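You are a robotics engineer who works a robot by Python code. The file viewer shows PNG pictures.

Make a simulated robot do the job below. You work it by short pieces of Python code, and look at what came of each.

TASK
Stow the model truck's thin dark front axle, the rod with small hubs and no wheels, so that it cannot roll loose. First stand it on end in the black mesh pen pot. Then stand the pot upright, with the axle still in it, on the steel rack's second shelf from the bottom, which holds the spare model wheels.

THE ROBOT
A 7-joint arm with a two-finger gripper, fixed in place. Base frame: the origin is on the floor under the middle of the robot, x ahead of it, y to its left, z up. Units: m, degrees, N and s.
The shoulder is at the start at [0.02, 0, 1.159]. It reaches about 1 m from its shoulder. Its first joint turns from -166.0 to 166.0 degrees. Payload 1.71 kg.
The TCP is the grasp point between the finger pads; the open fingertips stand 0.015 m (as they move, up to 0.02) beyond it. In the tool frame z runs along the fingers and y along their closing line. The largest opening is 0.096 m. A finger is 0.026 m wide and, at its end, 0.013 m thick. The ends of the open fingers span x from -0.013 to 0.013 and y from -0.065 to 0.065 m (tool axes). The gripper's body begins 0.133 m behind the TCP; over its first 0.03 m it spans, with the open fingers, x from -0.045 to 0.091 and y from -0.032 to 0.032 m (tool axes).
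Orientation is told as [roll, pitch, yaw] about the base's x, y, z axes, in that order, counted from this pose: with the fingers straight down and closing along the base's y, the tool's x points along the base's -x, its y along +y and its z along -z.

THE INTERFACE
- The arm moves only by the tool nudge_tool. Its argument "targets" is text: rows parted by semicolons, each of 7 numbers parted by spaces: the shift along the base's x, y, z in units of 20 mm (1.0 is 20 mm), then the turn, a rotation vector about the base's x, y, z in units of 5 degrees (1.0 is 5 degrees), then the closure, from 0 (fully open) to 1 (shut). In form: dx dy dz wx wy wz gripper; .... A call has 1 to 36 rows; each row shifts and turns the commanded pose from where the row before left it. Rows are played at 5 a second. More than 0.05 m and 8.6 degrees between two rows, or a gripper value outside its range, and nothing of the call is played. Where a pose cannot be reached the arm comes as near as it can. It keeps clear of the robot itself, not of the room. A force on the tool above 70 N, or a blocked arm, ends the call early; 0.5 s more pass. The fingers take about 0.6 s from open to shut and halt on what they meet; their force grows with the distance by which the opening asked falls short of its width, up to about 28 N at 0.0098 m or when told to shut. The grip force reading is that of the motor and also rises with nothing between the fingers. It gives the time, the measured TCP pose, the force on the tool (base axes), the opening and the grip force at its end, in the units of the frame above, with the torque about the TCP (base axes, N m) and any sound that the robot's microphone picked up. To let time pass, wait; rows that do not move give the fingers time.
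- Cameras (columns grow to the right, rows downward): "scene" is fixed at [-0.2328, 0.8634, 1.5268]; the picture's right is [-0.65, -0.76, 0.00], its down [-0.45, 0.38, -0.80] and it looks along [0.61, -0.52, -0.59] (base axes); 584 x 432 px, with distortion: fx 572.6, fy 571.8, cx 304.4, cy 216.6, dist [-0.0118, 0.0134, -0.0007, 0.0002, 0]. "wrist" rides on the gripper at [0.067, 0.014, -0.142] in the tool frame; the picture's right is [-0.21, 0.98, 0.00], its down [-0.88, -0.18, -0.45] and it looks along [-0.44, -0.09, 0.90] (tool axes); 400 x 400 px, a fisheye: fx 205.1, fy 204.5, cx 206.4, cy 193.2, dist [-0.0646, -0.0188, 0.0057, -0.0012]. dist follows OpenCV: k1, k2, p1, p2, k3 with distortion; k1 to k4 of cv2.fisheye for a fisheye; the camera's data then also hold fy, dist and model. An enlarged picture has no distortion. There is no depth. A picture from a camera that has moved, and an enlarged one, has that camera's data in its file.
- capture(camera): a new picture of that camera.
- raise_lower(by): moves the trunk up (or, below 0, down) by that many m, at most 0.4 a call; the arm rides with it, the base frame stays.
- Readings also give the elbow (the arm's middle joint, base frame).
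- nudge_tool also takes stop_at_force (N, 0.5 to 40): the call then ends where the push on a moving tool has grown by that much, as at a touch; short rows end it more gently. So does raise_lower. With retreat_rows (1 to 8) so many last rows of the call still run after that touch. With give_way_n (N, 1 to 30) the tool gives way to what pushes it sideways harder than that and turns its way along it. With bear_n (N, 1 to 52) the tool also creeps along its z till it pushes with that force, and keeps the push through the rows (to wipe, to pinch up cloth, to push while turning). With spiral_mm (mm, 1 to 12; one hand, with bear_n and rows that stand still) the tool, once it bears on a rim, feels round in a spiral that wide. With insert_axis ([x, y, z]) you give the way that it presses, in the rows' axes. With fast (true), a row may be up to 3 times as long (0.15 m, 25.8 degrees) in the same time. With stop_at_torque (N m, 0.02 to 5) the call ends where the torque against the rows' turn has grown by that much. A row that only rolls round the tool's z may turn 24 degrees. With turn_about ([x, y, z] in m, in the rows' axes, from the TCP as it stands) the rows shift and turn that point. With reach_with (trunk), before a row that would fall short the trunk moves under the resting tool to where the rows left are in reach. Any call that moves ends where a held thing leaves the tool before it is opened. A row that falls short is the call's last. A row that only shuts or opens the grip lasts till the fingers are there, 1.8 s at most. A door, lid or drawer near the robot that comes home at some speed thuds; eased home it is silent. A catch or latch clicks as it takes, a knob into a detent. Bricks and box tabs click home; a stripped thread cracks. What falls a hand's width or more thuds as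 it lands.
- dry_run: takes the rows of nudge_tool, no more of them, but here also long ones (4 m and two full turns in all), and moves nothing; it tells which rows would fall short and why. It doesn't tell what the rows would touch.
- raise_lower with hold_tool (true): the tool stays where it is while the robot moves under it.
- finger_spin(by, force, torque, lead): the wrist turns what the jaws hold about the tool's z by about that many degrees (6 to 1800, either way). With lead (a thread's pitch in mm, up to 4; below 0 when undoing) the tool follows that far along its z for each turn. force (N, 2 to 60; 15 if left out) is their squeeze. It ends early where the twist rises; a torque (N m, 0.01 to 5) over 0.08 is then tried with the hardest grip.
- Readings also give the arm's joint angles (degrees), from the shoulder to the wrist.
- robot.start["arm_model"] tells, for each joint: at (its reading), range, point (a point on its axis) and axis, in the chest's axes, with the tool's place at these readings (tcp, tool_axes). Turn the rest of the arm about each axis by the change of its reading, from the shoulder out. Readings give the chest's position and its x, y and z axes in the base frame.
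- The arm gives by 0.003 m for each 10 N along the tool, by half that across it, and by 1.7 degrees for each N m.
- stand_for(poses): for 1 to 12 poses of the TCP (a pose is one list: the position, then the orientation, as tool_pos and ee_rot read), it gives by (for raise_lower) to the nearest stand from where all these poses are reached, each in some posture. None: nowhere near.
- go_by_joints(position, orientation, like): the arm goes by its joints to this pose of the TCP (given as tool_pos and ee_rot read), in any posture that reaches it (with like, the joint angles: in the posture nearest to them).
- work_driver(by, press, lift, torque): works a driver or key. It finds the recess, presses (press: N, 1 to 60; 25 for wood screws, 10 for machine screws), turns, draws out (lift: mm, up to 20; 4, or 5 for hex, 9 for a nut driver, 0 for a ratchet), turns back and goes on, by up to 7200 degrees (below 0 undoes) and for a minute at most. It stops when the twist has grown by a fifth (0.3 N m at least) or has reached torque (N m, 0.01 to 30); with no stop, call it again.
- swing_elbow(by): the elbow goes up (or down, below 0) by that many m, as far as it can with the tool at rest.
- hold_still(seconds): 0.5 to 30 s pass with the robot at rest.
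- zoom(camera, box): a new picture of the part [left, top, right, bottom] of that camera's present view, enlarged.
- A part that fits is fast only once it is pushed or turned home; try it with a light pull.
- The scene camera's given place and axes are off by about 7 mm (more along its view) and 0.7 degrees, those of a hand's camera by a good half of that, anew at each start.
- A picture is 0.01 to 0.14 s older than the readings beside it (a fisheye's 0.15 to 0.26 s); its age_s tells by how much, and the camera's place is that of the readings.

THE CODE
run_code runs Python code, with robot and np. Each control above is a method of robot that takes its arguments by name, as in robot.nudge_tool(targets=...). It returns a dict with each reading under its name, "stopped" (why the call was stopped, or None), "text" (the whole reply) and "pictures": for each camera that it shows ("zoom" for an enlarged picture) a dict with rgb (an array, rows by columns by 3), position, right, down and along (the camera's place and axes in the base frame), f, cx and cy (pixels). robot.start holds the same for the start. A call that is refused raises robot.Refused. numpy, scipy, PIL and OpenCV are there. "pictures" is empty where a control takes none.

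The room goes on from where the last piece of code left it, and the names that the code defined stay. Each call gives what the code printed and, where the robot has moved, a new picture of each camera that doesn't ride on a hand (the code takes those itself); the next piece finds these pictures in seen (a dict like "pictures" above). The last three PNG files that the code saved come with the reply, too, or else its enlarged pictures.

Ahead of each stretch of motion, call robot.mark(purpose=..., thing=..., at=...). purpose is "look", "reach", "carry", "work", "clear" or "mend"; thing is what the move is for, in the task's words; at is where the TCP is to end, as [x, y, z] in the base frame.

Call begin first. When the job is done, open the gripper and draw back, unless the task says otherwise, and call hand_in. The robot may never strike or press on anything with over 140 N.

Request:
begin()

```text
The code runs in /workdir/runs/start0.
time: 0.0
tool_pos: [0.441, 0.0089, 1.1485]
ee_rot: [0.0, 0.2, -0.1]
ft_force: [-0.2, 0.1, -0.2]
torque: [-0.04, -0.03, 0.03]
width: 0.0958
gripper_force: 0.1
joint angles: [0.4, 7.1, 1.9, 113.8, -0.3, 58.2, 1.7]
elbow: [0.1078, 0.0007, 1.5536]
trunk travel left (down, up): [-0.238, 0.148]
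chest position: [0.0192, -0.0004, 1.158]
chest axes: [[0.9999, 0.0001, -0.0166], [-0.0001, 1.0, 0.0], [0.0166, 0.0, 0.9999]]
at 0 s; pictures: scene
```

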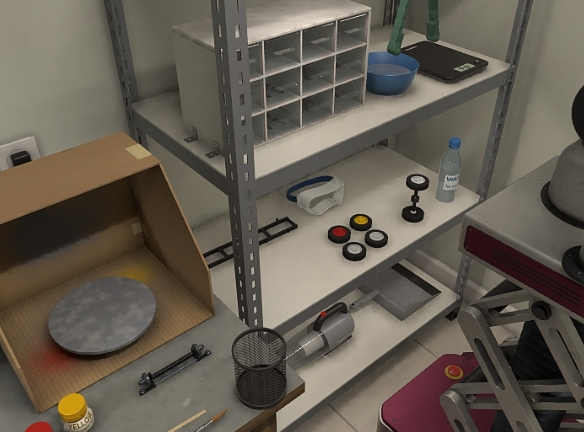

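```python
import json
print({k:v for k,v in robot.start.items() if k not in('pictures',)})
from PIL import Image
def save(p,name,scale=1):
    im=Image.fromarray(p['rgb'])
    if scale!=1: im=im.resize((int(im.width*scale),int(im.height*scale)),Image.LANCZOS)
    im.save(name)
def info(p): return {k:v for k,v in p.items() if k!='rgb'}
s0=robot.capture(camera='scene')['pictures']['scene']; print(info(s0))
w0=robot.capture(camera='wrist')['pictures']['wrist']; print(info(w0))
save(s0,'s0.png',2); save(w0,'w0.png',2)
z=robot.zoom(camera='scene',box=[120,300,320,432])['pictures']['zoom']; print(info(z)); save(z,'z0.png')
```

```text
{'stopped': None, 'text': 'time: 0.0\ntool_pos: [0.441, 0.0089, 1.1485]\nee_rot: [0.0, 0.2, -0.1]\nft_force: [-0.2, 0.1, -0.2]\ntorque: [-0.04, -0.03, 0.03]\nwidth: 0.0958\ngripper_force: 0.1\njoint angles: [0.4, 7.1, 1.9, 113.8, -0.3, 58.2, 1.7]\nelbow: [0.1078, 0.0007, 1.5536]\ntrunk travel left (down, up): [-0.238, 0.148]\nchest position: [0.0192, -0.0004, 1.158]\nchest axes: [[0.9999, 0.0001, -0.0166], [-0.0001, 1.0, 0.0], [0.0166, 0.0, 0.9999]]', 'time': 0.0, 'tool_pos': [0.441, 0.0089, 1.1485], 'ee_rot': [0.0, 0.2, -0.1], 'ft_force': [-0.2, 0.1, -0.2], 'torque': [-0.04, -0.03, 0.03], 'width': 0.0958, 'gripper_force': 0.1, 'joint angles': [0.4, 7.1, 1.9, 113.8, -0.3, 58.2, 1.7], 'elbow': [0.1078, 0.0007, 1.5536], 'trunk travel left (down, up)': [-0.238, 0.148], 'chest position': [0.0192, -0.0004, 1.158], 'chest axes': [[0.9999, 0.0001, -0.0166], [-0.0001, 1.0, 0.0], [0.0166, 0.0, 0.9999]], 'arm_model': {'at': [0.42, 7.13, 1.93, 113.81, -0.32, 58.18, 1.67], 'range': [[-164.0, 164.0], [-84.0, 118.0], [-147.0, 147.0], [2.0, 147.0], [-164.0, 164.0], [-115.0, 115.0], [-172.0, 172.0]], 'point': [[0.0036, 0.0, -0.1689], [0.0008, 0.0, 0.0005], [0.0138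, -0.0001, 0.1205], [0.0824, 0.0006, 0.3965], [0.1951, 0.0037, 0.3759], [0.3938, 0.0093, 0.2613], [0.396, 0.0093, 0.1913]], 'axis': [[0.0166, 0.0, -0.9999], [0.0073, 1.0, 0.0001], [0.1076, -0.0009, 0.9942], [-0.0263, 0.9996, 0.0038], [0.8658, 0.0246, -0.4998], [-0.029, 0.9996, -0.001], [0.0319, -0.0001, -0.9995]], 'slides': [False, False, False, False, False, False, False], 'tcp': [0.402, 0.0093, 0.0044], 'tool_axes': [[-0.9995, 0.0001, -0.0319], [0.0001, 1.0, -0.0001], [0.0319, -0.0001, -0.9995]]}}
{'position': array([-0.2328,  0.8634,  1.5268]), 'right': array([-0.647 , -0.7625,  0.    ]), 'down': array([-0.4531,  0.3845, -0.8043]), 'along': array([ 0.6133, -0.5203, -0.5943]), 'f': 572.6, 'cx': 304.4, 'cy': 216.6, 'fy': 571.8, 'dist': array([-0.0118,  0.0134, -0.0007,  0.0002,  0.    ]), 'model': 'radial', 'age_s': 0.086}
{'position': array([0.3733, 0.023 , 1.2919]), 'right': array([ 2.060e-01,  9.785e-01, -6.000e-04]), 'down': array([ 0.8765, -0.1842,  0.4447]), 'along': array([ 0.4352, -0.0922, -0.8956]), 'f': 205.1, 'cx': 206.4, 'cy': 193.2, 'fy': 204.5, 'dist': array([-0.0646, -0.0188,  0.0057, -0.0012]), 'model': 'fisheye', 'age_s': 0.174}
{'position': array([-0.2328,  0.8634,  1.5268]), 'right': array([-0.647 , -0.7625,  0.    ]), 'down': array([-0.4531,  0.3845, -0.8043]), 'along': array([ 0.6133, -0.5203, -0.5943]), 'f': 1667.4, 'cx': 538.4, 'cy': -218.7, 'age_s': 0.086}
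at 0 s; pictures: s0.png, w0.png, z0.png
```

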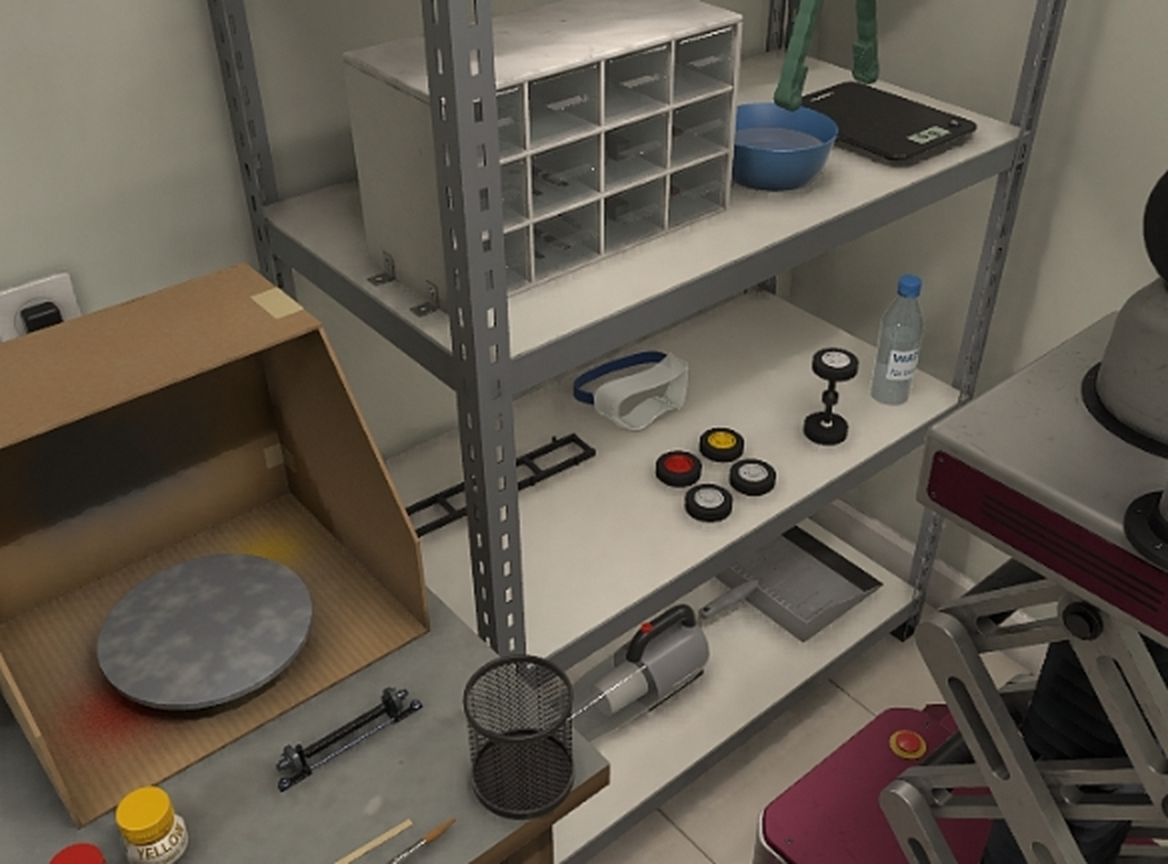

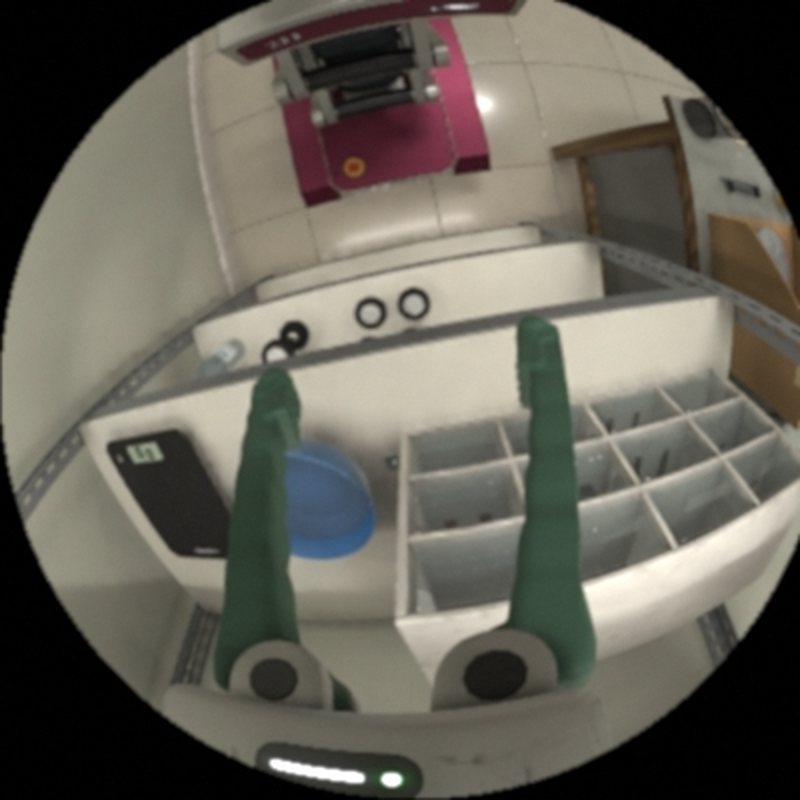

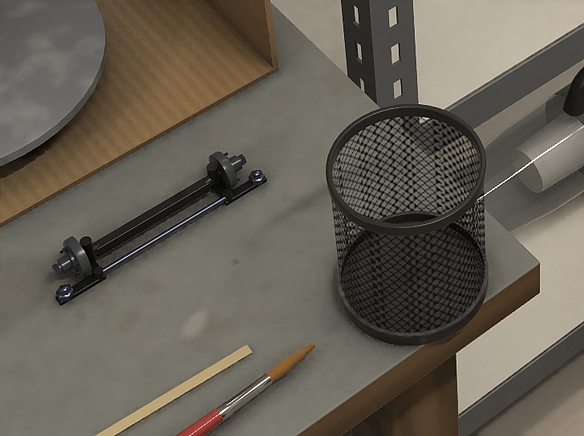

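```python
za=robot.zoom(camera='scene',box=[125,330,225,404])['pictures']['zoom']; print(info(za)); save(za,'za.png',2)
zp=robot.zoom(camera='scene',box=[205,316,335,412])['pictures']['zoom']; print(info(zp)); save(zp,'zp.png',2)
zw=robot.zoom(camera='wrist',box=[300,30,400,130])['pictures']['zoom']; print(info(zw)); save(zw,'zw.png',2)
```

```text
{'position': array([-0.2328,  0.8634,  1.5268]), 'right': array([-0.647 , -0.7625,  0.    ]), 'down': array([-0.4531,  0.3845, -0.8043]), 'along': array([ 0.6133, -0.5203, -0.5943]), 'f': 3330.6, 'cx': 1046.1, 'cy': -659.8, 'age_s': 0.086}
{'position': array([-0.2328,  0.8634,  1.5268]), 'right': array([-0.647 , -0.7625,  0.    ]), 'down': array([-0.4531,  0.3845, -0.8043]), 'along': array([ 0.6133, -0.5203, -0.5943]), 'f': 2566.6, 'cx': 446.5, 'cy': -444.8, 'age_s': 0.086}
{'position': array([0.3733, 0.023 , 1.2919]), 'right': array([ 2.060e-01,  9.785e-01, -6.000e-04]), 'down': array([ 0.8765, -0.1842,  0.4447]), 'along': array([ 0.4352, -0.0922, -0.8956]), 'f': 223.4, 'cx': -79.4, 'cy': 479.1, 'age_s': 0.174}
at 0 s; pictures: za.png, zp.png, zw.png
```

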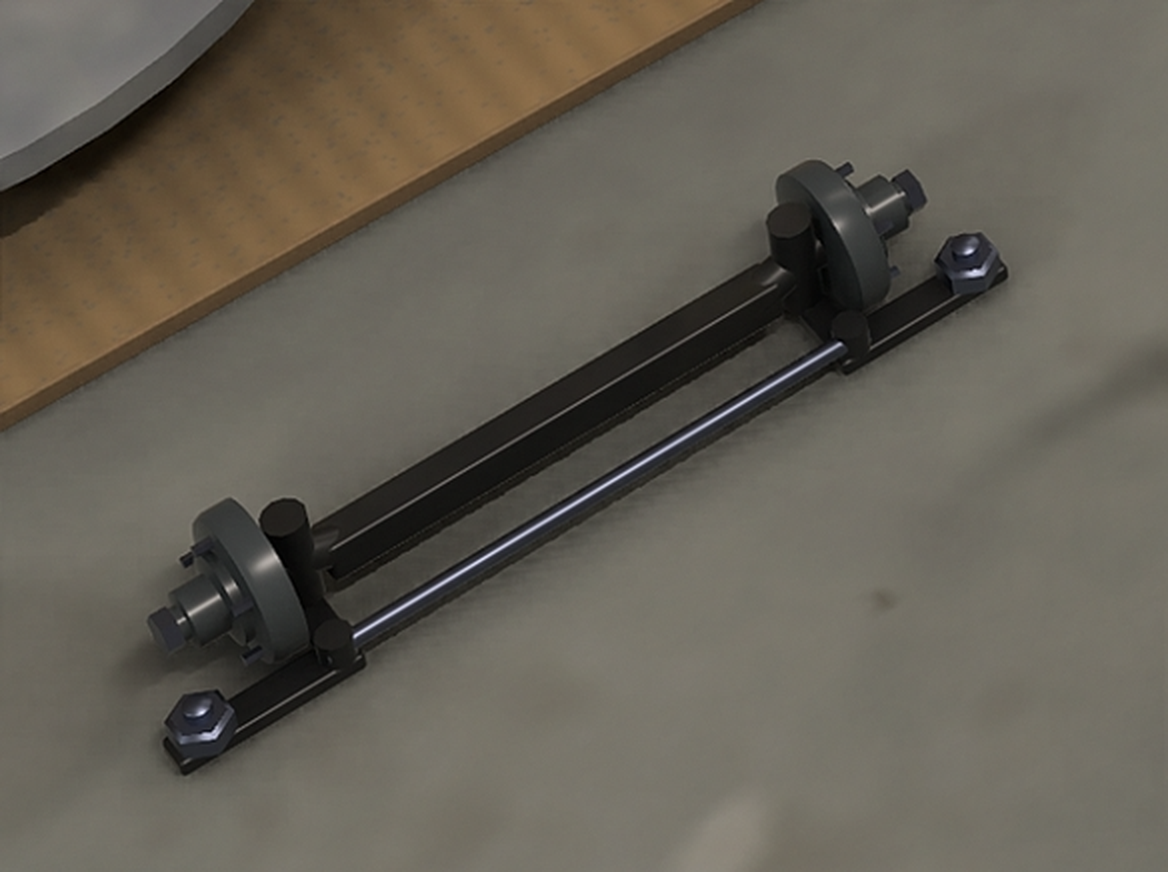

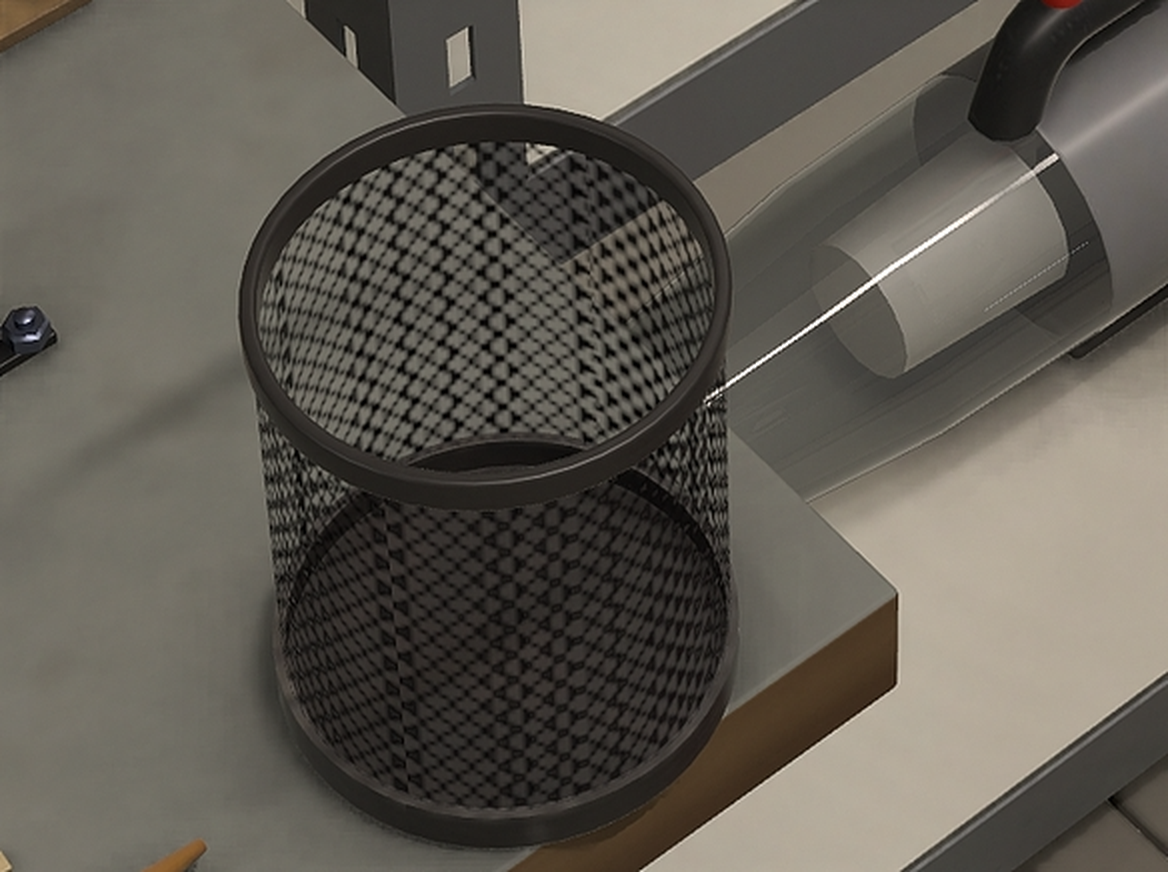

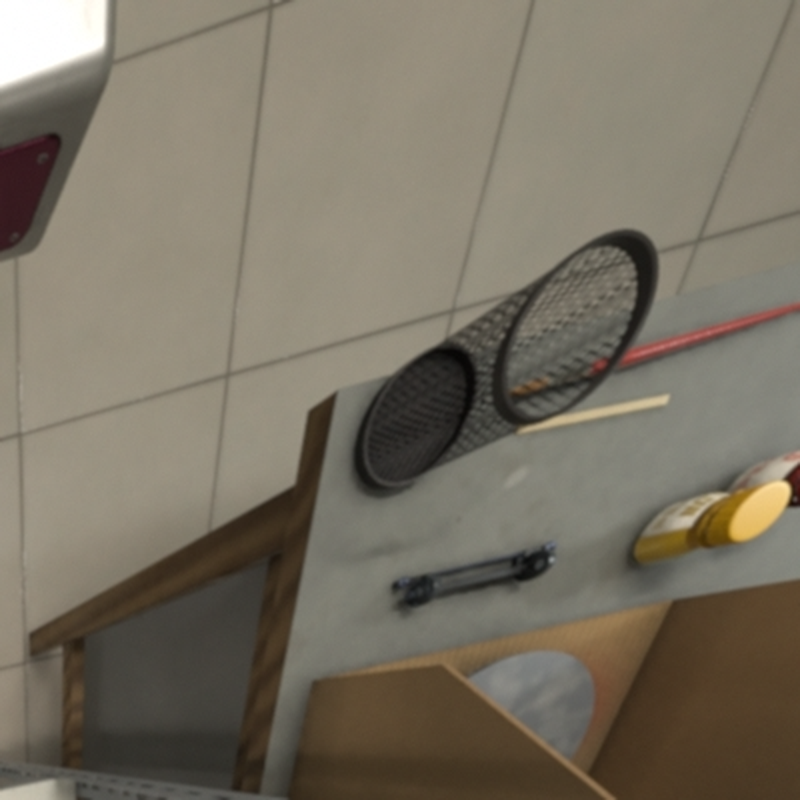

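```python
import cv2
def ray(p,u,v):
    m=p.get('model')
    if m is None: x=(u-p['cx'])/p['f']; y=(v-p['cy'])/p['f']
    else:
        K=np.array([[p['f'],0,p['cx']],[0,p['fy'],p['cy']],[0,0,1.]])
        pts=np.array([[[u,v]]],float)
        x,y=(cv2.fisheye.undistortPoints(pts,K,np.array(p['dist'])) if m=='fisheye' else cv2.undistortPoints(pts,K,np.array(p['dist'])))[0,0]
    d=x*np.array(p['right'])+y*np.array(p['down'])+np.array(p['along'])
    return np.array(p['position'],float),d/np.linalg.norm(d)
def proj(p,X):
    X=np.atleast_2d(np.array(X,float))-p['position']
    c=np.stack([X@p['right'],X@p['down'],X@p['along']],1)
    m=p.get('model')
    if m is None: return np.stack([c[:,0]/c[:,2]*p['f']+p['cx'],c[:,1]/c[:,2]*p['f']+p['cy']],1)
    K=np.array([[p['f'],0,p['cx']],[0,p['fy'],p['cy']],[0,0,1.]])
    if m=='fisheye': return cv2.fisheye.projectPoints(c[None],np.zeros(3),np.zeros(3),K,np.array(p['dist']))[0][0]
    return cv2.projectPoints(c,np.zeros(3),np.zeros(3),K,np.array(p['dist']))[0][:,0]
def tri(*rs):
    A=np.zeros((3,3));b=np.zeros(3)
    for o,d in rs:
        M=np.eye(3)-np.outer(d,d);A+=M;b+=M@o
    X=np.linalg.solve(A,b)
    return X,[round(float(np.linalg.norm(np.cross(X-o,d))),4) for o,d in rs]
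def onz(r,z):
    o,d=r; return o+d*(z-o[2])/d[2]
def r2(p,u,v,s=2): return ray(p,(u+.5)/s-.5,(v+.5)/s-.5)
np.set_printoptions(precision=4,suppress=True)
print('corner',tri(r2(zp,897,594),r2(zw,336,392)))
print('corner low',tri(r2(zp,896,686),r2(zw,308,412)))
print('nut R',tri(r2(za,966,248),r2(zw,403,582)))
print('nut L',tri(r2(za,199,708),r2(zw,552,548)))
print('stick end',tri(r2(z0,249,349,1),r2(zw,519,430)))
print('box corner',tri(r2(z0,277,68,1),r2(zw,314,682)))
print('pot top c',tri(r2(zp,486,291),r2(zw,576,327)))
print('yellow cap',tri(r2(s0,144,808),r2(zw,758,512)))
print('wheel1',tri(r2(s0,708,497),r2(w0,413,304)))
print('wheel2',tri(r2(s0,753,472),r2(w0,370,313)))
print('scale disp',tri(r2(s0,927,135),r2(w0,144,452)))
print('shelf3 R',tri(r2(s0,1022,133),r2(w0,84,424)))
print('shelf3 L',tri(r2(s0,510,360),r2(w0,720,296)))
print('estop',tri(r2(s0,908,741),r2(w0,353,167)))
```

```text
corner (array([0.2124, 0.4779, 0.7541]), [0.0057, 0.0057])
corner low (array([0.2122, 0.4786, 0.7282]), [0.0054, 0.0054])
nut R (array([0.3601, 0.5678, 0.7624]), [0.0073, 0.0073])
nut L (array([0.3605, 0.6916, 0.7626]), [0.0063, 0.0063])
Traceback (most recent call last):
  File "code3", line 34, in <module>
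    print('stick end',tri(r2(z0,249,349,1),r2(zw,519,430)))
                             ^^
NameError: name 'z0' is not defined
at 0 s; pictures: none, as the robot has not moved
```

```python
zs=robot.zoom(camera='scene',box=[200,130,500,355])['pictures']['zoom']; print(info(zs)); save(zs,'zs.png',2)
zw2=robot.zoom(camera='wrist',box=[90,50,330,290])['pictures']['zoom']; print(info(zw2)); save(zw2,'zw2.png',3)
zt=robot.zoom(camera='scene',box=[284,0,584,222])['pictures']['zoom']; print(info(zt)); save(zt,'zt.png',2)
```

```text
{'position': array([-0.2328,  0.8634,  1.5268]), 'right': array([-0.647 , -0.7625,  0.    ]), 'down': array([-0.4531,  0.3845, -0.8043]), 'along': array([ 0.6133, -0.5203, -0.5943]), 'f': 1107.5, 'cx': 203.6, 'cy': 167.6, 'age_s': 0.086}
{'position': array([0.3733, 0.023 , 1.2919]), 'right': array([ 0.206 ,  0.9785, -0.0006]), 'down': array([ 0.8765, -0.1842,  0.4447]), 'along': array([ 0.4352, -0.0922, -0.8956]), 'f': 205.1, 'cx': 189.8, 'cy': 255.9, 'age_s': 0.174}
{'position': array([-0.2328,  0.8634,  1.5268]), 'right': array([-0.647 , -0.7625,  0.    ]), 'down': array([-0.4531,  0.3845, -0.8043]), 'along': array([ 0.6133, -0.5203, -0.5943]), 'f': 1112.7, 'cx': 39.6, 'cy': 423.8, 'age_s': 0.086}
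at 0 s; pictures: zs.png, zw2.png, zt.png
```

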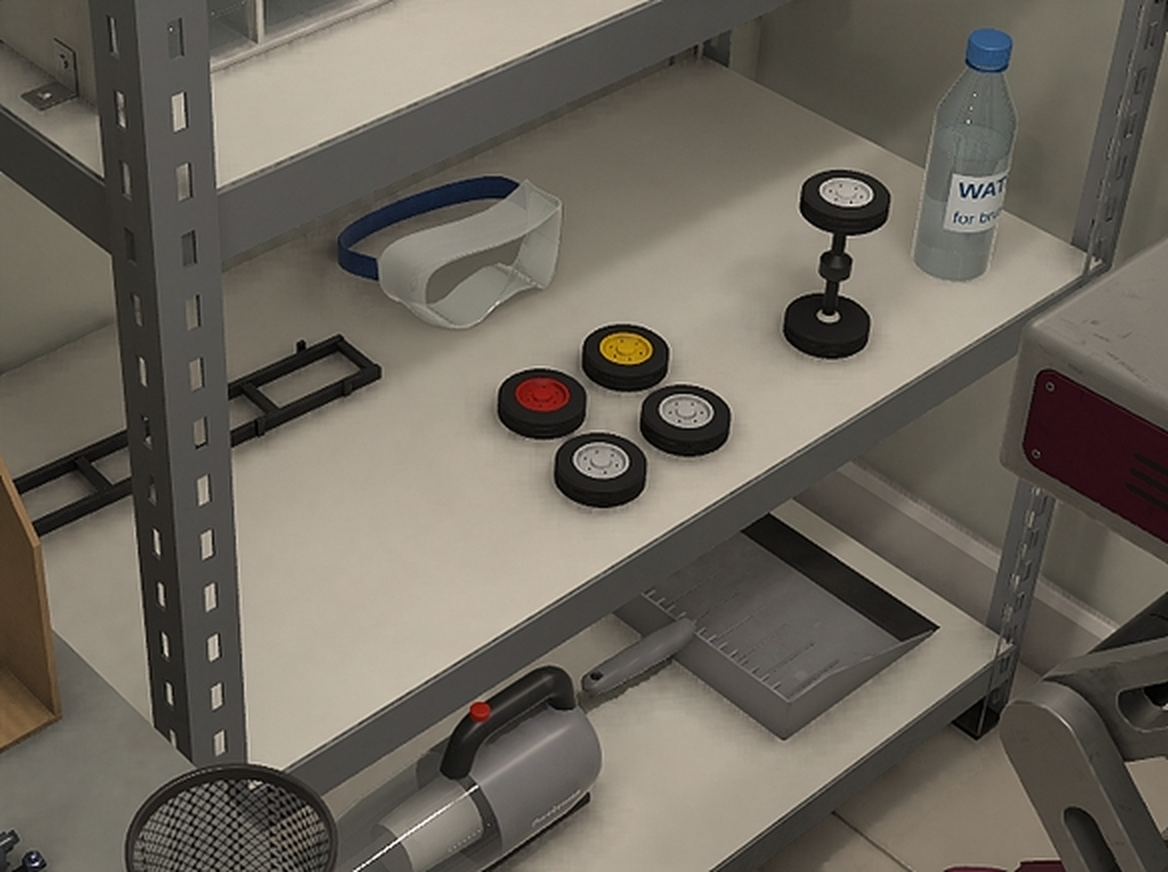

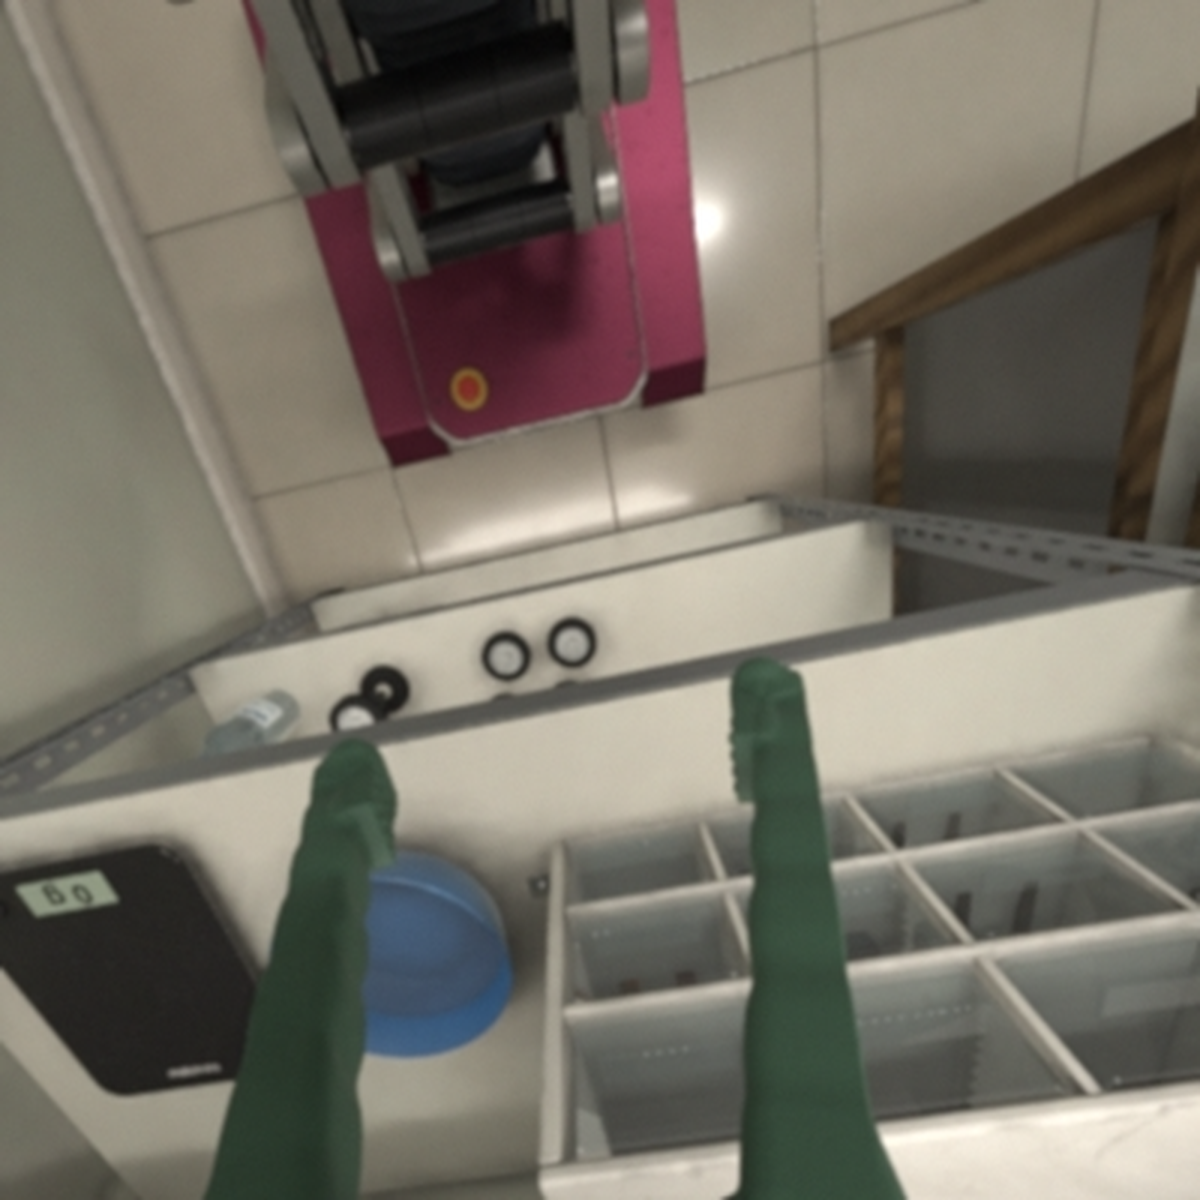

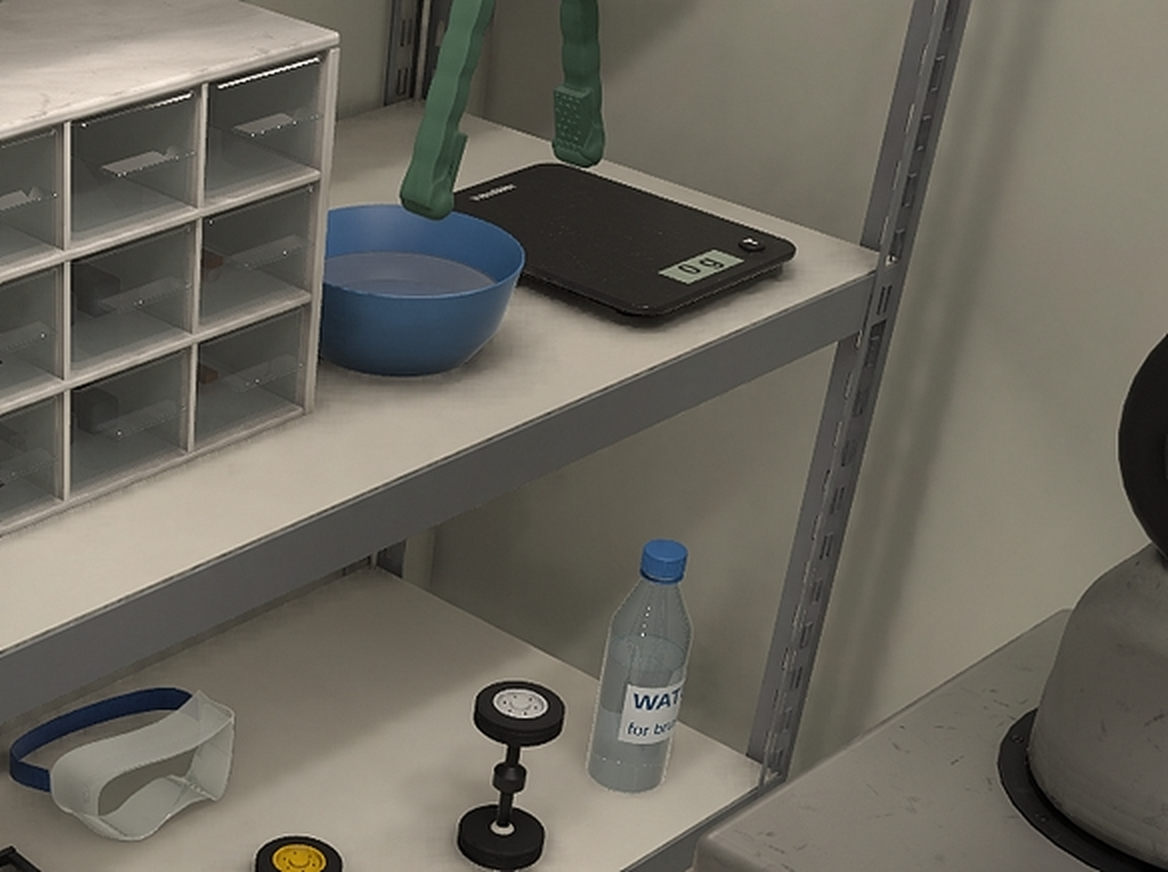

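```python
z0=z
pairs={
'corner':(r2(zp,897,594),r2(zw,336,392)),
'corner low':(r2(zp,896,686),r2(zw,308,412)),
'nut R':(r2(za,966,248),r2(zw,403,582)),
'nut L':(r2(za,199,708),r2(zw,552,548)),
'stick end':(r2(z0,249,349,1),r2(zw,519,430)),
'box corner':(r2(z0,277,68,1),r2(zw,314,682)),
'pot top c':(r2(zp,486,291),r2(zw,576,327)),
'yellow cap':(r2(s0,144,808),r2(zw,758,512)),
'wheel1':(r2(zs,601,459),r2(zw2,572,642,3)),
'wheel2':(r2(zs,686,408),r2(zw2,506,656,3)),
'wheel top':(r2(zs,846,190),r2(zw2,355,720,3)),
'scale disp':(r2(zt,701,266),r2(zw2,66,893,3)),
'shelf3 R':(r2(zt,878,262),r2(w0,84,424)),
'shelf2 R':(r2(zt,762,778),r2(zw2,190,670,3)),
'estop':(r2(s0,908,741),r2(zw2,468,388,3)),
'cab corner top':(r2(zt,338,38),r2(zw2,540,1172,3)),
'cab corner bot':(r2(zt,312,413),r2(zw2,555,843,3)),
'fingerL':(r2(zt,427,208),r2(zw2,765,668,3)),
'fingerR':(r2(zt,580,158),r2(zw2,355,750,3)),
}
for k,v in pairs.items(): print(k,*tri(*v))
```

```text
corner [0.2124 0.4779 0.7541] [0.0057, 0.0057]
corner low [0.2122 0.4786 0.7282] [0.0054, 0.0054]
nut R [0.3601 0.5678 0.7624] [0.0073, 0.0073]
nut L [0.3605 0.6916 0.7626] [0.0063, 0.0063]
stick end [0.2683 0.6333 0.7567] [0.0055, 0.0055]
box corner [0.4287 0.5104 0.7572] [0.0063, 0.0063]
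pot top c [0.2443 0.54   0.8533] [0.007, 0.007]
yellow cap [0.3711 0.7914 0.8059] [0.0063, 0.0063]
wheel1 [ 0.5755 -0.0107  0.5435] [0.0101, 0.0101]
wheel2 [ 0.5746 -0.0941  0.5472] [0.01, 0.01]
wheel top [ 0.5802 -0.2541  0.6635] [0.0108, 0.0108]
scale disp [ 0.5475 -0.3285  0.9821] [0.0068, 0.0068]
shelf3 R [ 0.4937 -0.4418  0.9726] [0.004, 0.004]
shelf2 R [ 0.5135 -0.4929  0.5295] [0.0126, 0.0126]
estop [ 0.2578 -0.0935  0.2761] [0.0092, 0.0092]
cab corner top [ 0.6063 -0.0356  1.1594] [0.0072, 0.0072]
cab corner bot [ 0.6    -0.0314  0.9467] [0.0066, 0.0066]
fingerL [0.4382 0.0673 1.1398] [0.0095, 0.0095]
fingerR [ 0.4352 -0.0417  1.144 ] [0.0088, 0.0088]
at 0 s; pictures: none, as the robot has not moved
```

```python
zf=robot.zoom(camera='scene',box=[365,0,462,72])['pictures']['zoom']; print(info(zf)); save(zf,'zf.png',2)
zwf=robot.zoom(camera='wrist',box=[110,110,300,300])['pictures']['zoom']; print(info(zwf)); save(zwf,'zwf.png',3)
from scipy.spatial.transform import Rotation as Rot
R0=np.diag([-1.,1,-1])
def Rof(e): return Rot.from_euler('xyz',e,degrees=True).as_matrix()@R0
def eof(R): return Rot.from_matrix(R@R0.T).as_euler('xyz',degrees=True)
P=np.array(robot.start['tool_pos']);R=Rof(robot.start['ee_rot'])
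for t in ([0,.048,0],[0,-.048,0],[0,.058,.015],[0,-.058,.015],[0,0,0]):
    X=P+R@np.array(t); print(t,proj(zf,X)*2,proj(zwf,X)*3)
```

```text
{'position': array([-0.2328,  0.8634,  1.5268]), 'right': array([-0.647 , -0.7625,  0.    ]), 'down': array([-0.4531,  0.3845, -0.8043]), 'along': array([ 0.6133, -0.5203, -0.5943]), 'f': 3440.6, 'cx': -364.4, 'cy': 1305.4, 'age_s': 0.086}
{'position': array([0.3733, 0.023 , 1.2919]), 'right': array([ 0.206 ,  0.9785, -0.0006]), 'down': array([ 0.8765, -0.1842,  0.4447]), 'along': array([ 0.4352, -0.0922, -0.8956]), 'f': 339.5, 'cx': 203.4, 'cy': 169.4, 'age_s': 0.174}
[0, 0.048, 0] [[435.3958 586.464 ]] [[920.8798 438.4468]]
[0, -0.048, 0] [[838.4518 448.7128]] [[319.1234 551.3757]]
[0, 0.058, 0.015] [[382.062  696.7444]] [[957.2544 391.648 ]]
[0, -0.058, 0.015] [[865.8407 526.4618]] [[286.5132 519.9062]]
[0, 0, 0] [[641.563  516.0028]] [[611.706  496.4681]]
at 0 s; pictures: zf.png, zwf.png
```

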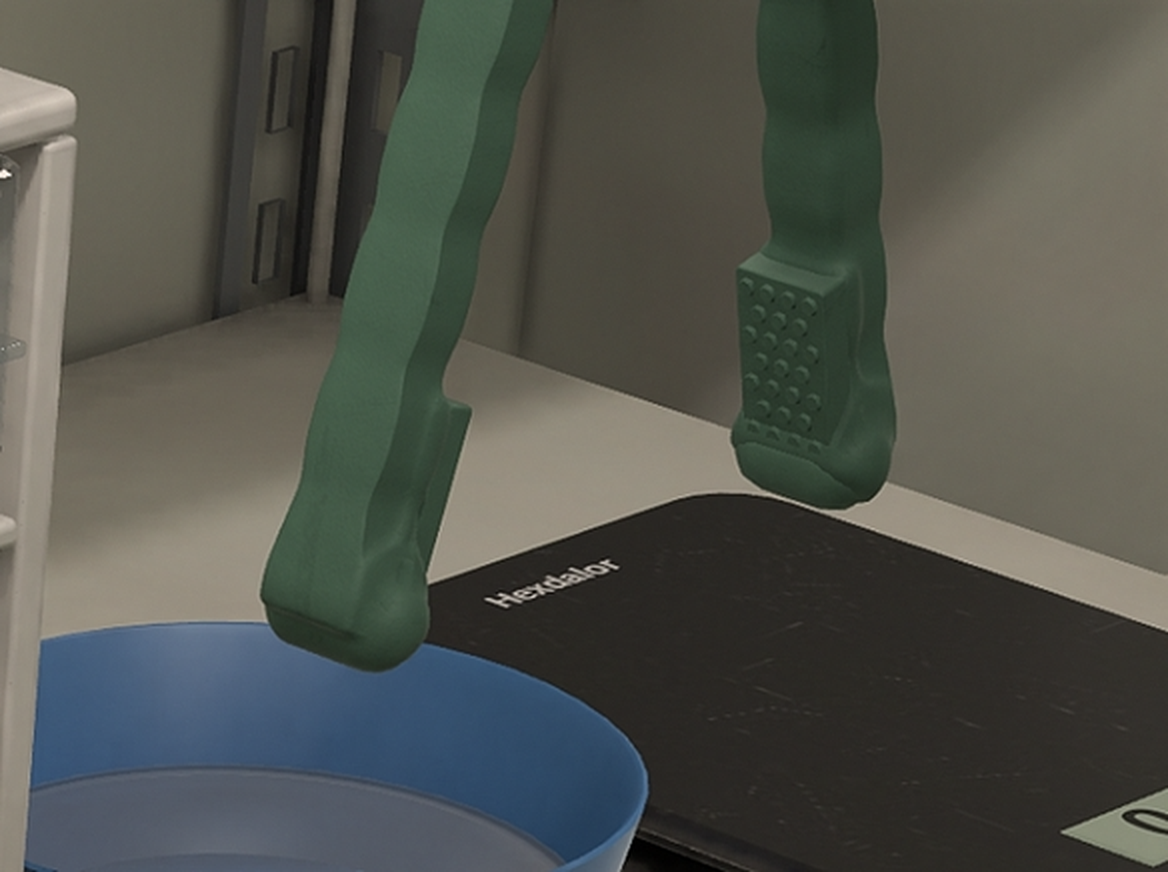

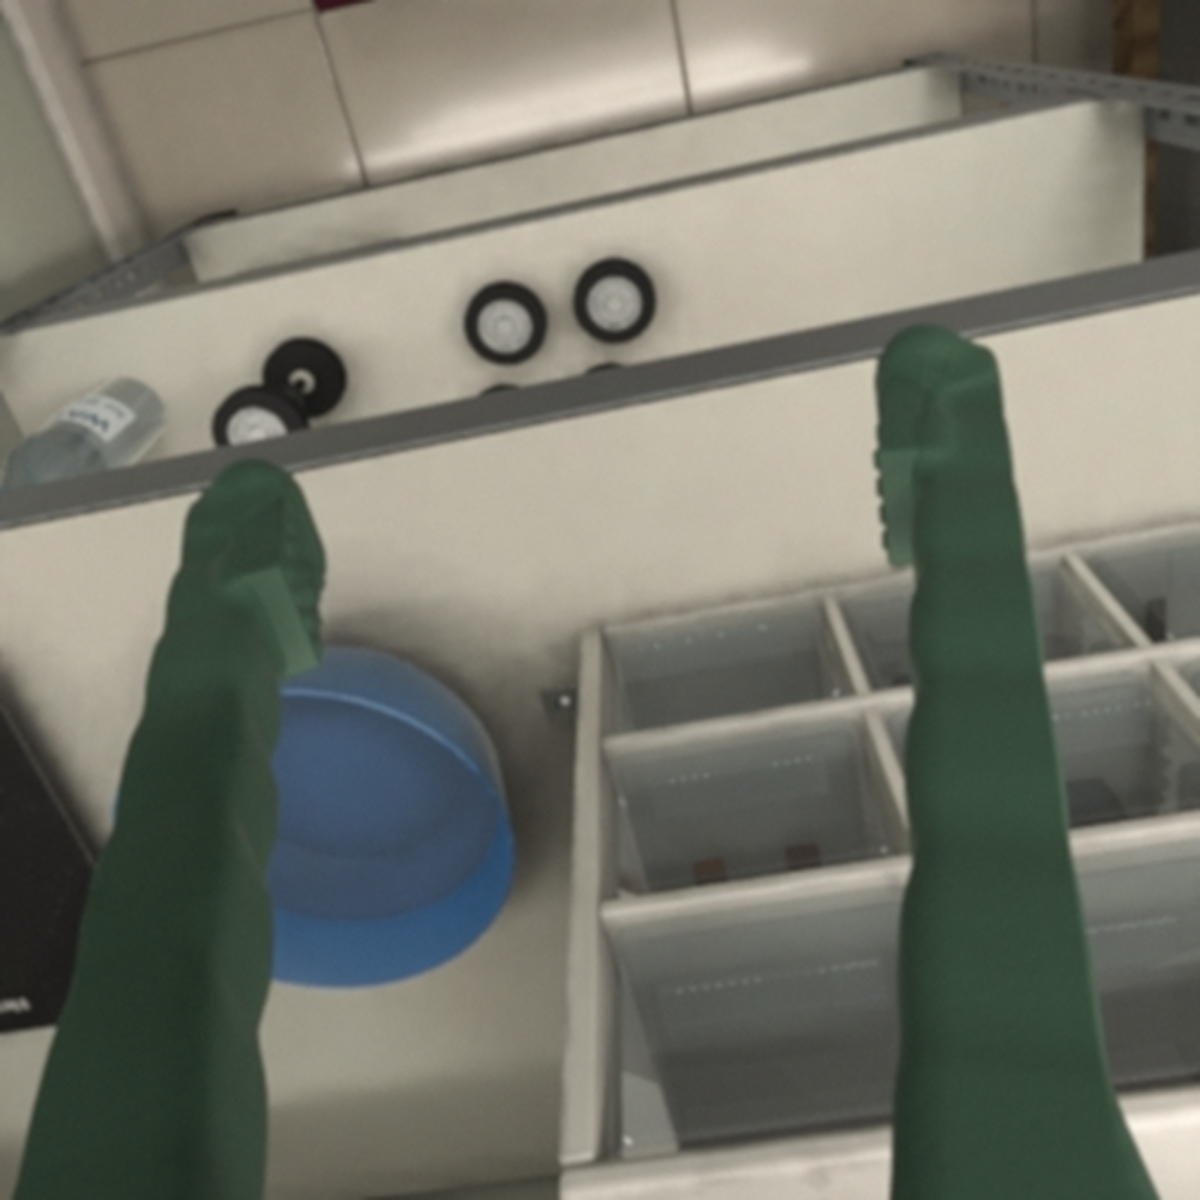

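```python
from scipy.optimize import least_squares
from scipy.ndimage import map_coordinates, gaussian_filter
def px(u,v,s): return np.array([(u+.5)/s-.5,(v+.5)/s-.5])
def edge(p,a,b,s,w=2.5,n=40):
    g=gaussian_filter(p['rgb'].astype(float).mean(2),0.7)
    a=px(*a,s);b=px(*b,s);t=(b-a)/np.linalg.norm(b-a);nn=np.array([-t[1],t[0]])
    ks=np.linspace(-w,w,41);S=np.linspace(0,1,n);off=[]
    for q in S:
        pts=a+(b-a)*q+ks[:,None]*nn
        v=map_coordinates(g,[pts[:,1],pts[:,0]],order=3,mode='nearest')
        off.append(np.gradient(v))
    off=np.array(off); sg=np.sign(off.mean(0)[np.argmax(abs(off.mean(0)))])
    o=ks[np.argmax(off*sg,1)]
    r=least_squares(lambda c:c[0]+c[1]*S-o,[0,0],loss='soft_l1',f_scale=.2)
    return a+nn*r.x[0],b+nn*(r.x.sum()),np.median(abs(r.fun))
for p in (w0,zw,zw2,zwf): p['tool']=(P,R)
lines=[(s0,(491,5),(524,640),2,2),(s0,(421,5),(478,620),2,2),(s0,(207,5),(258,255),2,2),(zt,(914,5),(863,240),2,2),(zt,(970,10),(790,770),2,2),
(zt,(5,650),(870,272),2,1),(zs,(300,760),(1020,312),2,1),(zs,(720,868),(990,660),2,1),(zt,(480,120),(860,246),2,0),(zs,(720,66),(920,168),2,0),(s0,(275,226),(450,352),2,0),(z0,(280,15),(375,102),1,0),(z0,(262,432),(400,347),1,1),
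(zwf,(340,463),(860,357),3,1),(zwf,(30,333),(1060,107),3,1),(zw,(334,400),(266,790),2,0),(zw,(270,20),(213,515),2,0),(zw,(30,432),(440,316),2,1),(zw,(530,10),(457,300),2,0),(zw2,(817,60),(824,480),3,0)]
L=[]
for p,a,b,s,ax in lines:
    A,B,e=edge(p,a,b,s); L.append((p,A,B,ax))
    n=np.cross(ray(p,*A)[1],ray(p,*B)[1]);n/=np.linalg.norm(n)
    print(ax,round(e,2),round(np.degrees(n[ax]),2))
obs={
'corner':[(zp,897,594,2),(zw,336,392,2)],
'corner low':[(zp,896,686,2),(zw,308,412,2)],
'nut R':[(za,966,248,2),(zw,403,582,2)],
'nut L':[(za,199,708,2),(zw,552,548,2)],
'stick end':[(z0,249,349,1),(zw,519,430,2)],
'box corner':[(z0,277,68,1),(zw,314,682,2)],
'wheel1':[(zs,601,459,2),(zwf,615,301,3)],
'wheel2':[(zs,686,408,2),(zwf,505,325,3)],
'scale disp':[(zt,701,266,2),(zw2,66,893,3)],
'estop':[(s0,908,741,2),(zw2,468,388,3)],
'cab bot':[(zt,312,413,2),(zwf,582,630,3)],
}
pads=[((-1,-1),[(zf,737,268,2),(zwf,318,665,3)]),((1,-1),[(zf,822,294,2),(zwf,278,568,3)]),((1,1),[(zf,471,407,2),(zwf,882,452,3)]),((-1,1),[(zwf,893,562,3)])]
def corr(p,c):
    q=dict(p)
    if 'tool' in p:
        Rt=p['tool'][1]; dR=Rot.from_rotvec(Rt@c[9:12]).as_matrix(); q['position']=p['position']+Rt@c[6:9]
    else:
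        dR=Rot.from_rotvec(c[3:6]).as_matrix(); q['position']=p['position']+c[0:3]
    for k in('right','down','along'): q[k]=dR@p[k]
    return q
def angres(q,u,v,s,X):
    o,d=r2(q,u,v,s); e=(X-o)/np.linalg.norm(X-o)
    return (e-d)/(0.002 if 'tool' in q else 0.0008)
def BA():
    names=list(obs)
    x0=np.r_[np.zeros(13),.009,.045,-.018,np.concatenate([tri(*[r2(*o) for o in obs[k]])[0] for k in names])]
    def f(x):
        c=x[:12]; r=[c[0:3]/.006,c[3:6]/np.radians(.5),c[6:9]/.003,c[9:12]/np.radians(.3),[x[12]/.02,(x[14]-.045)/.002]]
        Rr=Rot.from_rotvec([0,0,x[12]]).as_matrix()
        for p,A,B,ax in L:
            q=corr(p,c); n=np.cross(ray(q,*A)[1],ray(q,*B)[1]);n/=np.linalg.norm(n); r.append([n@Rr[:,ax]/.002])
        for i,k in enumerate(names):
            for p,u,v,s in obs[k]: r.append(angres(corr(p,c),u,v,s,x[16+3*i:19+3*i]))
        for (sx,sy),ob in pads:
            X=P+R@np.array([sx*x[13],sy*x[14],x[15]])
            for p,u,v,s in ob: r.append(angres(corr(p,c),u,v,s,X))
        return np.concatenate(r)
    res=least_squares(f,x0,loss='soft_l1',x_scale=.01)
    x=res.x; cov=np.sqrt(np.diag(np.linalg.inv(res.jac.T@res.jac)))
    print('cost',res.cost,'scene',x[:3],np.degrees(x[3:6]),'wrist',x[6:9],np.degrees(x[9:12]),'yaw',np.degrees(x[12]),'pad',x[13:16])
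    for i,k in enumerate(names): print(k,x[16+3*i:19+3*i],cov[16+3*i:19+3*i],tri(*[r2(corr(o[0],x),*o[1:]) for o in obs[k]])[1])
    return x[:12]
C=BA()
```

```text
2 0.16 0.32
2 0.11 0.3
2 0.09 0.32
2 0.05 0.38
2 0.05 0.36
1 0.04 -0.11
1 0.04 -0.2
1 0.03 -0.2
0 0.09 0.12
0 0.04 0.02
0 0.11 -0.29
0 0.12 -0.38
1 1.1 3.46
1 0.04 0.03
1 0.04 -0.03
0 0.07 0.06
0 0.09 0.04
1 0.08 -0.04
0 0.08 -0.28
0 0.09 -0.12
cost 39.234488702204295 scene [ 0.001   0.0029 -0.0049] [-0.2323  0.2683 -0.463 ] wrist [-0.0009  0.0035 -0.001 ] [-0.1052 -0.0535  0.003 ] yaw -0.03701126943512717 pad [ 0.0083  0.0414 -0.0226]
corner [0.2088 0.4794 0.7542] [0.0025 0.0033 0.005 ] [0.0002, 0.0002]
corner low [0.2084 0.4799 0.7284] [0.0025 0.0033 0.0051] [0.0005, 0.0005]
nut R [0.357  0.5677 0.7635] [0.0027 0.0036 0.005 ] [0.0008, 0.0008]
nut L [0.3572 0.6904 0.764 ] [0.0029 0.0042 0.0051] [0.0, 0.0]
stick end [0.265  0.6333 0.7576] [0.0028 0.004  0.0051] [0.0005, 0.0005]
box corner [0.4245 0.5098 0.7581] [0.0025 0.0033 0.0049] [0.0005, 0.0005]
wheel1 [ 0.5707 -0.0106  0.5425] [0.0026 0.0024 0.0065] [0.0004, 0.0004]
wheel2 [ 0.5709 -0.0955  0.5439] [0.0026 0.0028 0.0067] [0.0002, 0.0002]
scale disp [ 0.5533 -0.3487  0.9676] [0.003  0.0058 0.0053] [0.0, 0.0]
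estop [ 0.2522 -0.0944  0.2709] [0.0025 0.0033 0.0084] [0.0004, 0.0004]
cab bot [ 0.5937 -0.0314  0.9463] [0.0019 0.0013 0.0044] [0.0002, 0.0002]
at 0 s; pictures: none, as the robot has not moved
```

```python
del L[12]
C=BA()
def rc(p,u,v,s=2): return r2(corr(p,C),u,v,s)
def onx(r,x): o,d=r; return o+d*(x-o[0])/d[0]
def ony(r,y): o,d=r; return o+d*(y-o[1])/d[1]
ZB=tri(rc(zp,897,594),rc(zw,336,392))[0][2]; print('ZB',ZB)
for n,u,v,h in [('armL near corner bot',184,774,0.0005),('armL near corner top',181,764,0.003),('armL far corner top',164,741,0.003),('armR near corner top',1007,268,0.003),('hub end L',163,634,.012),('hub end R',915,186,.012),('kingL',283,516,.022),('kingR',789,220,.022),('postL',333,636,.009),('postR',849,326,.009),('rod',600,492,.006),('beam top far',550,389,.012),('beam top near',565,412,.012),('beam bot near',572,445,.004)]:
    print(n,onz(rc(za,u,v),ZB+h))
# pot fit
top=[(240,300),(733,285),(486,103),(300,178),(660,160)]
bot=[(520,848),(400,828),(320,775),(640,815),(710,750)]
def fit(x):
    r=[np.linalg.norm(onz(rc(zp,*q),x[2]-.002)[:2]-x[:2])-x[3] for q in top]+[np.linalg.norm(onz(rc(zp,*q),ZB+.0005)[:2]-x[:2])-x[4] for q in bot]
    return np.array(r)*1000
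r=least_squares(fit,[.24,.54,.85,.041,.04]);print('pot',r.x,r.fun)
print('box side front top',ony(rc(s0,417,535),.51),'box roof front',ony(rc(s0,320,325),.51),'roof back',ony(rc(s0,247,264),.51),'box far corner',onz(rc(s0,78,825),ZB))
print('shelf2 edge',onz(rc(zs,300,760),.525),onz(rc(zs,1020,312),.525),onz(rc(zwf,1060,107,3),.525))
print('shelf3 edge',onz(rc(zt,5,650),.946),onz(rc(zwf,600,405,3),.946))
for u,v in[(491,5),(524,640),(452,5),(497,640),(510,362),(512,398)]: print('post',onx(rc(s0,u,v),.495))
print('red wheel',onz(rc(zs,542,393),.543),'frame',onz(rc(zs,380,377),.525),onz(rc(zs,38,535),.525),'goggles',onz(rc(zs,460,328),.525))
print('chest corner',tri(rc(s0,935,470),rc(w0,222,48)), onz(rc(s0,930,425),.985))
```

```text
cost 7.821884008049641 scene [ 0.0012  0.0031 -0.0048] [-0.22    0.2816 -0.4773] wrist [-0.0008  0.0034 -0.001 ] [-0.1188 -0.0544 -0.0052] yaw -0.021531561465817264 pad [ 0.0084  0.0415 -0.0224]
corner [0.2087 0.4796 0.7542] [0.0025 0.0033 0.005 ] [0.0001, 0.0001]
corner low [0.2083 0.4802 0.7284] [0.0025 0.0033 0.0051] [0.0004, 0.0004]
nut R [0.3569 0.5679 0.7635] [0.0027 0.0037 0.005 ] [0.0009, 0.0009]
nut L [0.3571 0.6906 0.7641] [0.0029 0.0043 0.0051] [0.0, 0.0]
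stick end [0.2648 0.6336 0.7577] [0.0028 0.004  0.0051] [0.0004, 0.0004]
box corner [0.4244 0.51   0.7581] [0.0025 0.0033 0.0049] [0.0004, 0.0004]
wheel1 [ 0.5706 -0.0105  0.5422] [0.0026 0.0024 0.0066] [0.0003, 0.0003]
wheel2 [ 0.5708 -0.0955  0.5436] [0.0026 0.0028 0.0067] [0.0001, 0.0001]
scale disp [ 0.5535 -0.3491  0.967 ] [0.003  0.0058 0.0054] [0.0, 0.0]
estop [ 0.252  -0.0943  0.2705] [0.0025 0.0033 0.0085] [0.0004, 0.0004]
cab bot [ 0.5937 -0.0314  0.9461] [0.0019 0.0013 0.0044] [0.0003, 0.0003]
ZB 0.7541894161296715
armL near corner bot [0.3561 0.6951 0.7547]
armL near corner top [0.3558 0.6952 0.7572]
armL far corner top [0.3607 0.6952 0.7572]
armR near corner top [0.3552 0.563  0.7572]
hub end L [0.3695 0.6891 0.7662]
hub end R [0.3698 0.5684 0.7662]
kingL [0.3685 0.6697 0.7762]
kingR [0.3682 0.5894 0.7762]
postL [0.3565 0.6709 0.7632]
postR [0.3564 0.5885 0.7632]
rod [0.3563 0.6297 0.7602]
beam top far [0.3719 0.6277 0.7662]
beam top near [0.367  0.6282 0.7662]
beam bot near [0.3676 0.6279 0.7582]
pot [0.2448 0.5399 0.8526 0.0411 0.0419] [ 0.2764  0.042   0.481   0.4004 -1.1998 -0.1379 -0.7089 -0.4057  0.8087
  0.4437]
box side front top [0.4258 0.51   0.8724] box roof front [0.5469 0.51   1.0245] roof back [0.6778 0.51   1.0283] box far corner [0.4309 0.8287 0.7542]
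shelf2 edge [0.5011 0.3117 0.525 ] [ 0.5017 -0.3966  0.525 ] [0.5038 0.3234 0.525 ]
shelf3 edge [0.5032 0.2766 0.946 ] [ 0.5009 -0.0038  0.946 ]
post [0.495  0.3551 1.2685]
post [0.495  0.3569 0.5822]
post [0.495  0.3899 1.2748]
post [0.495  0.3923 0.6067]
post [0.495  0.3553 0.9486]
post [0.495  0.3553 0.9083]
red wheel [ 0.6504 -0.0297  0.543 ] frame [0.7579 0.0317 0.525 ] [0.7738 0.3197 0.525 ] goggles [ 0.7651 -0.054   0.525 ]
chest corner (array([ 0.1842, -0.0402,  0.8799]), [0.1077, 0.1077]) [0.1581 0.1875 0.985 ]
at 0 s; pictures: none, as the robot has not moved
```

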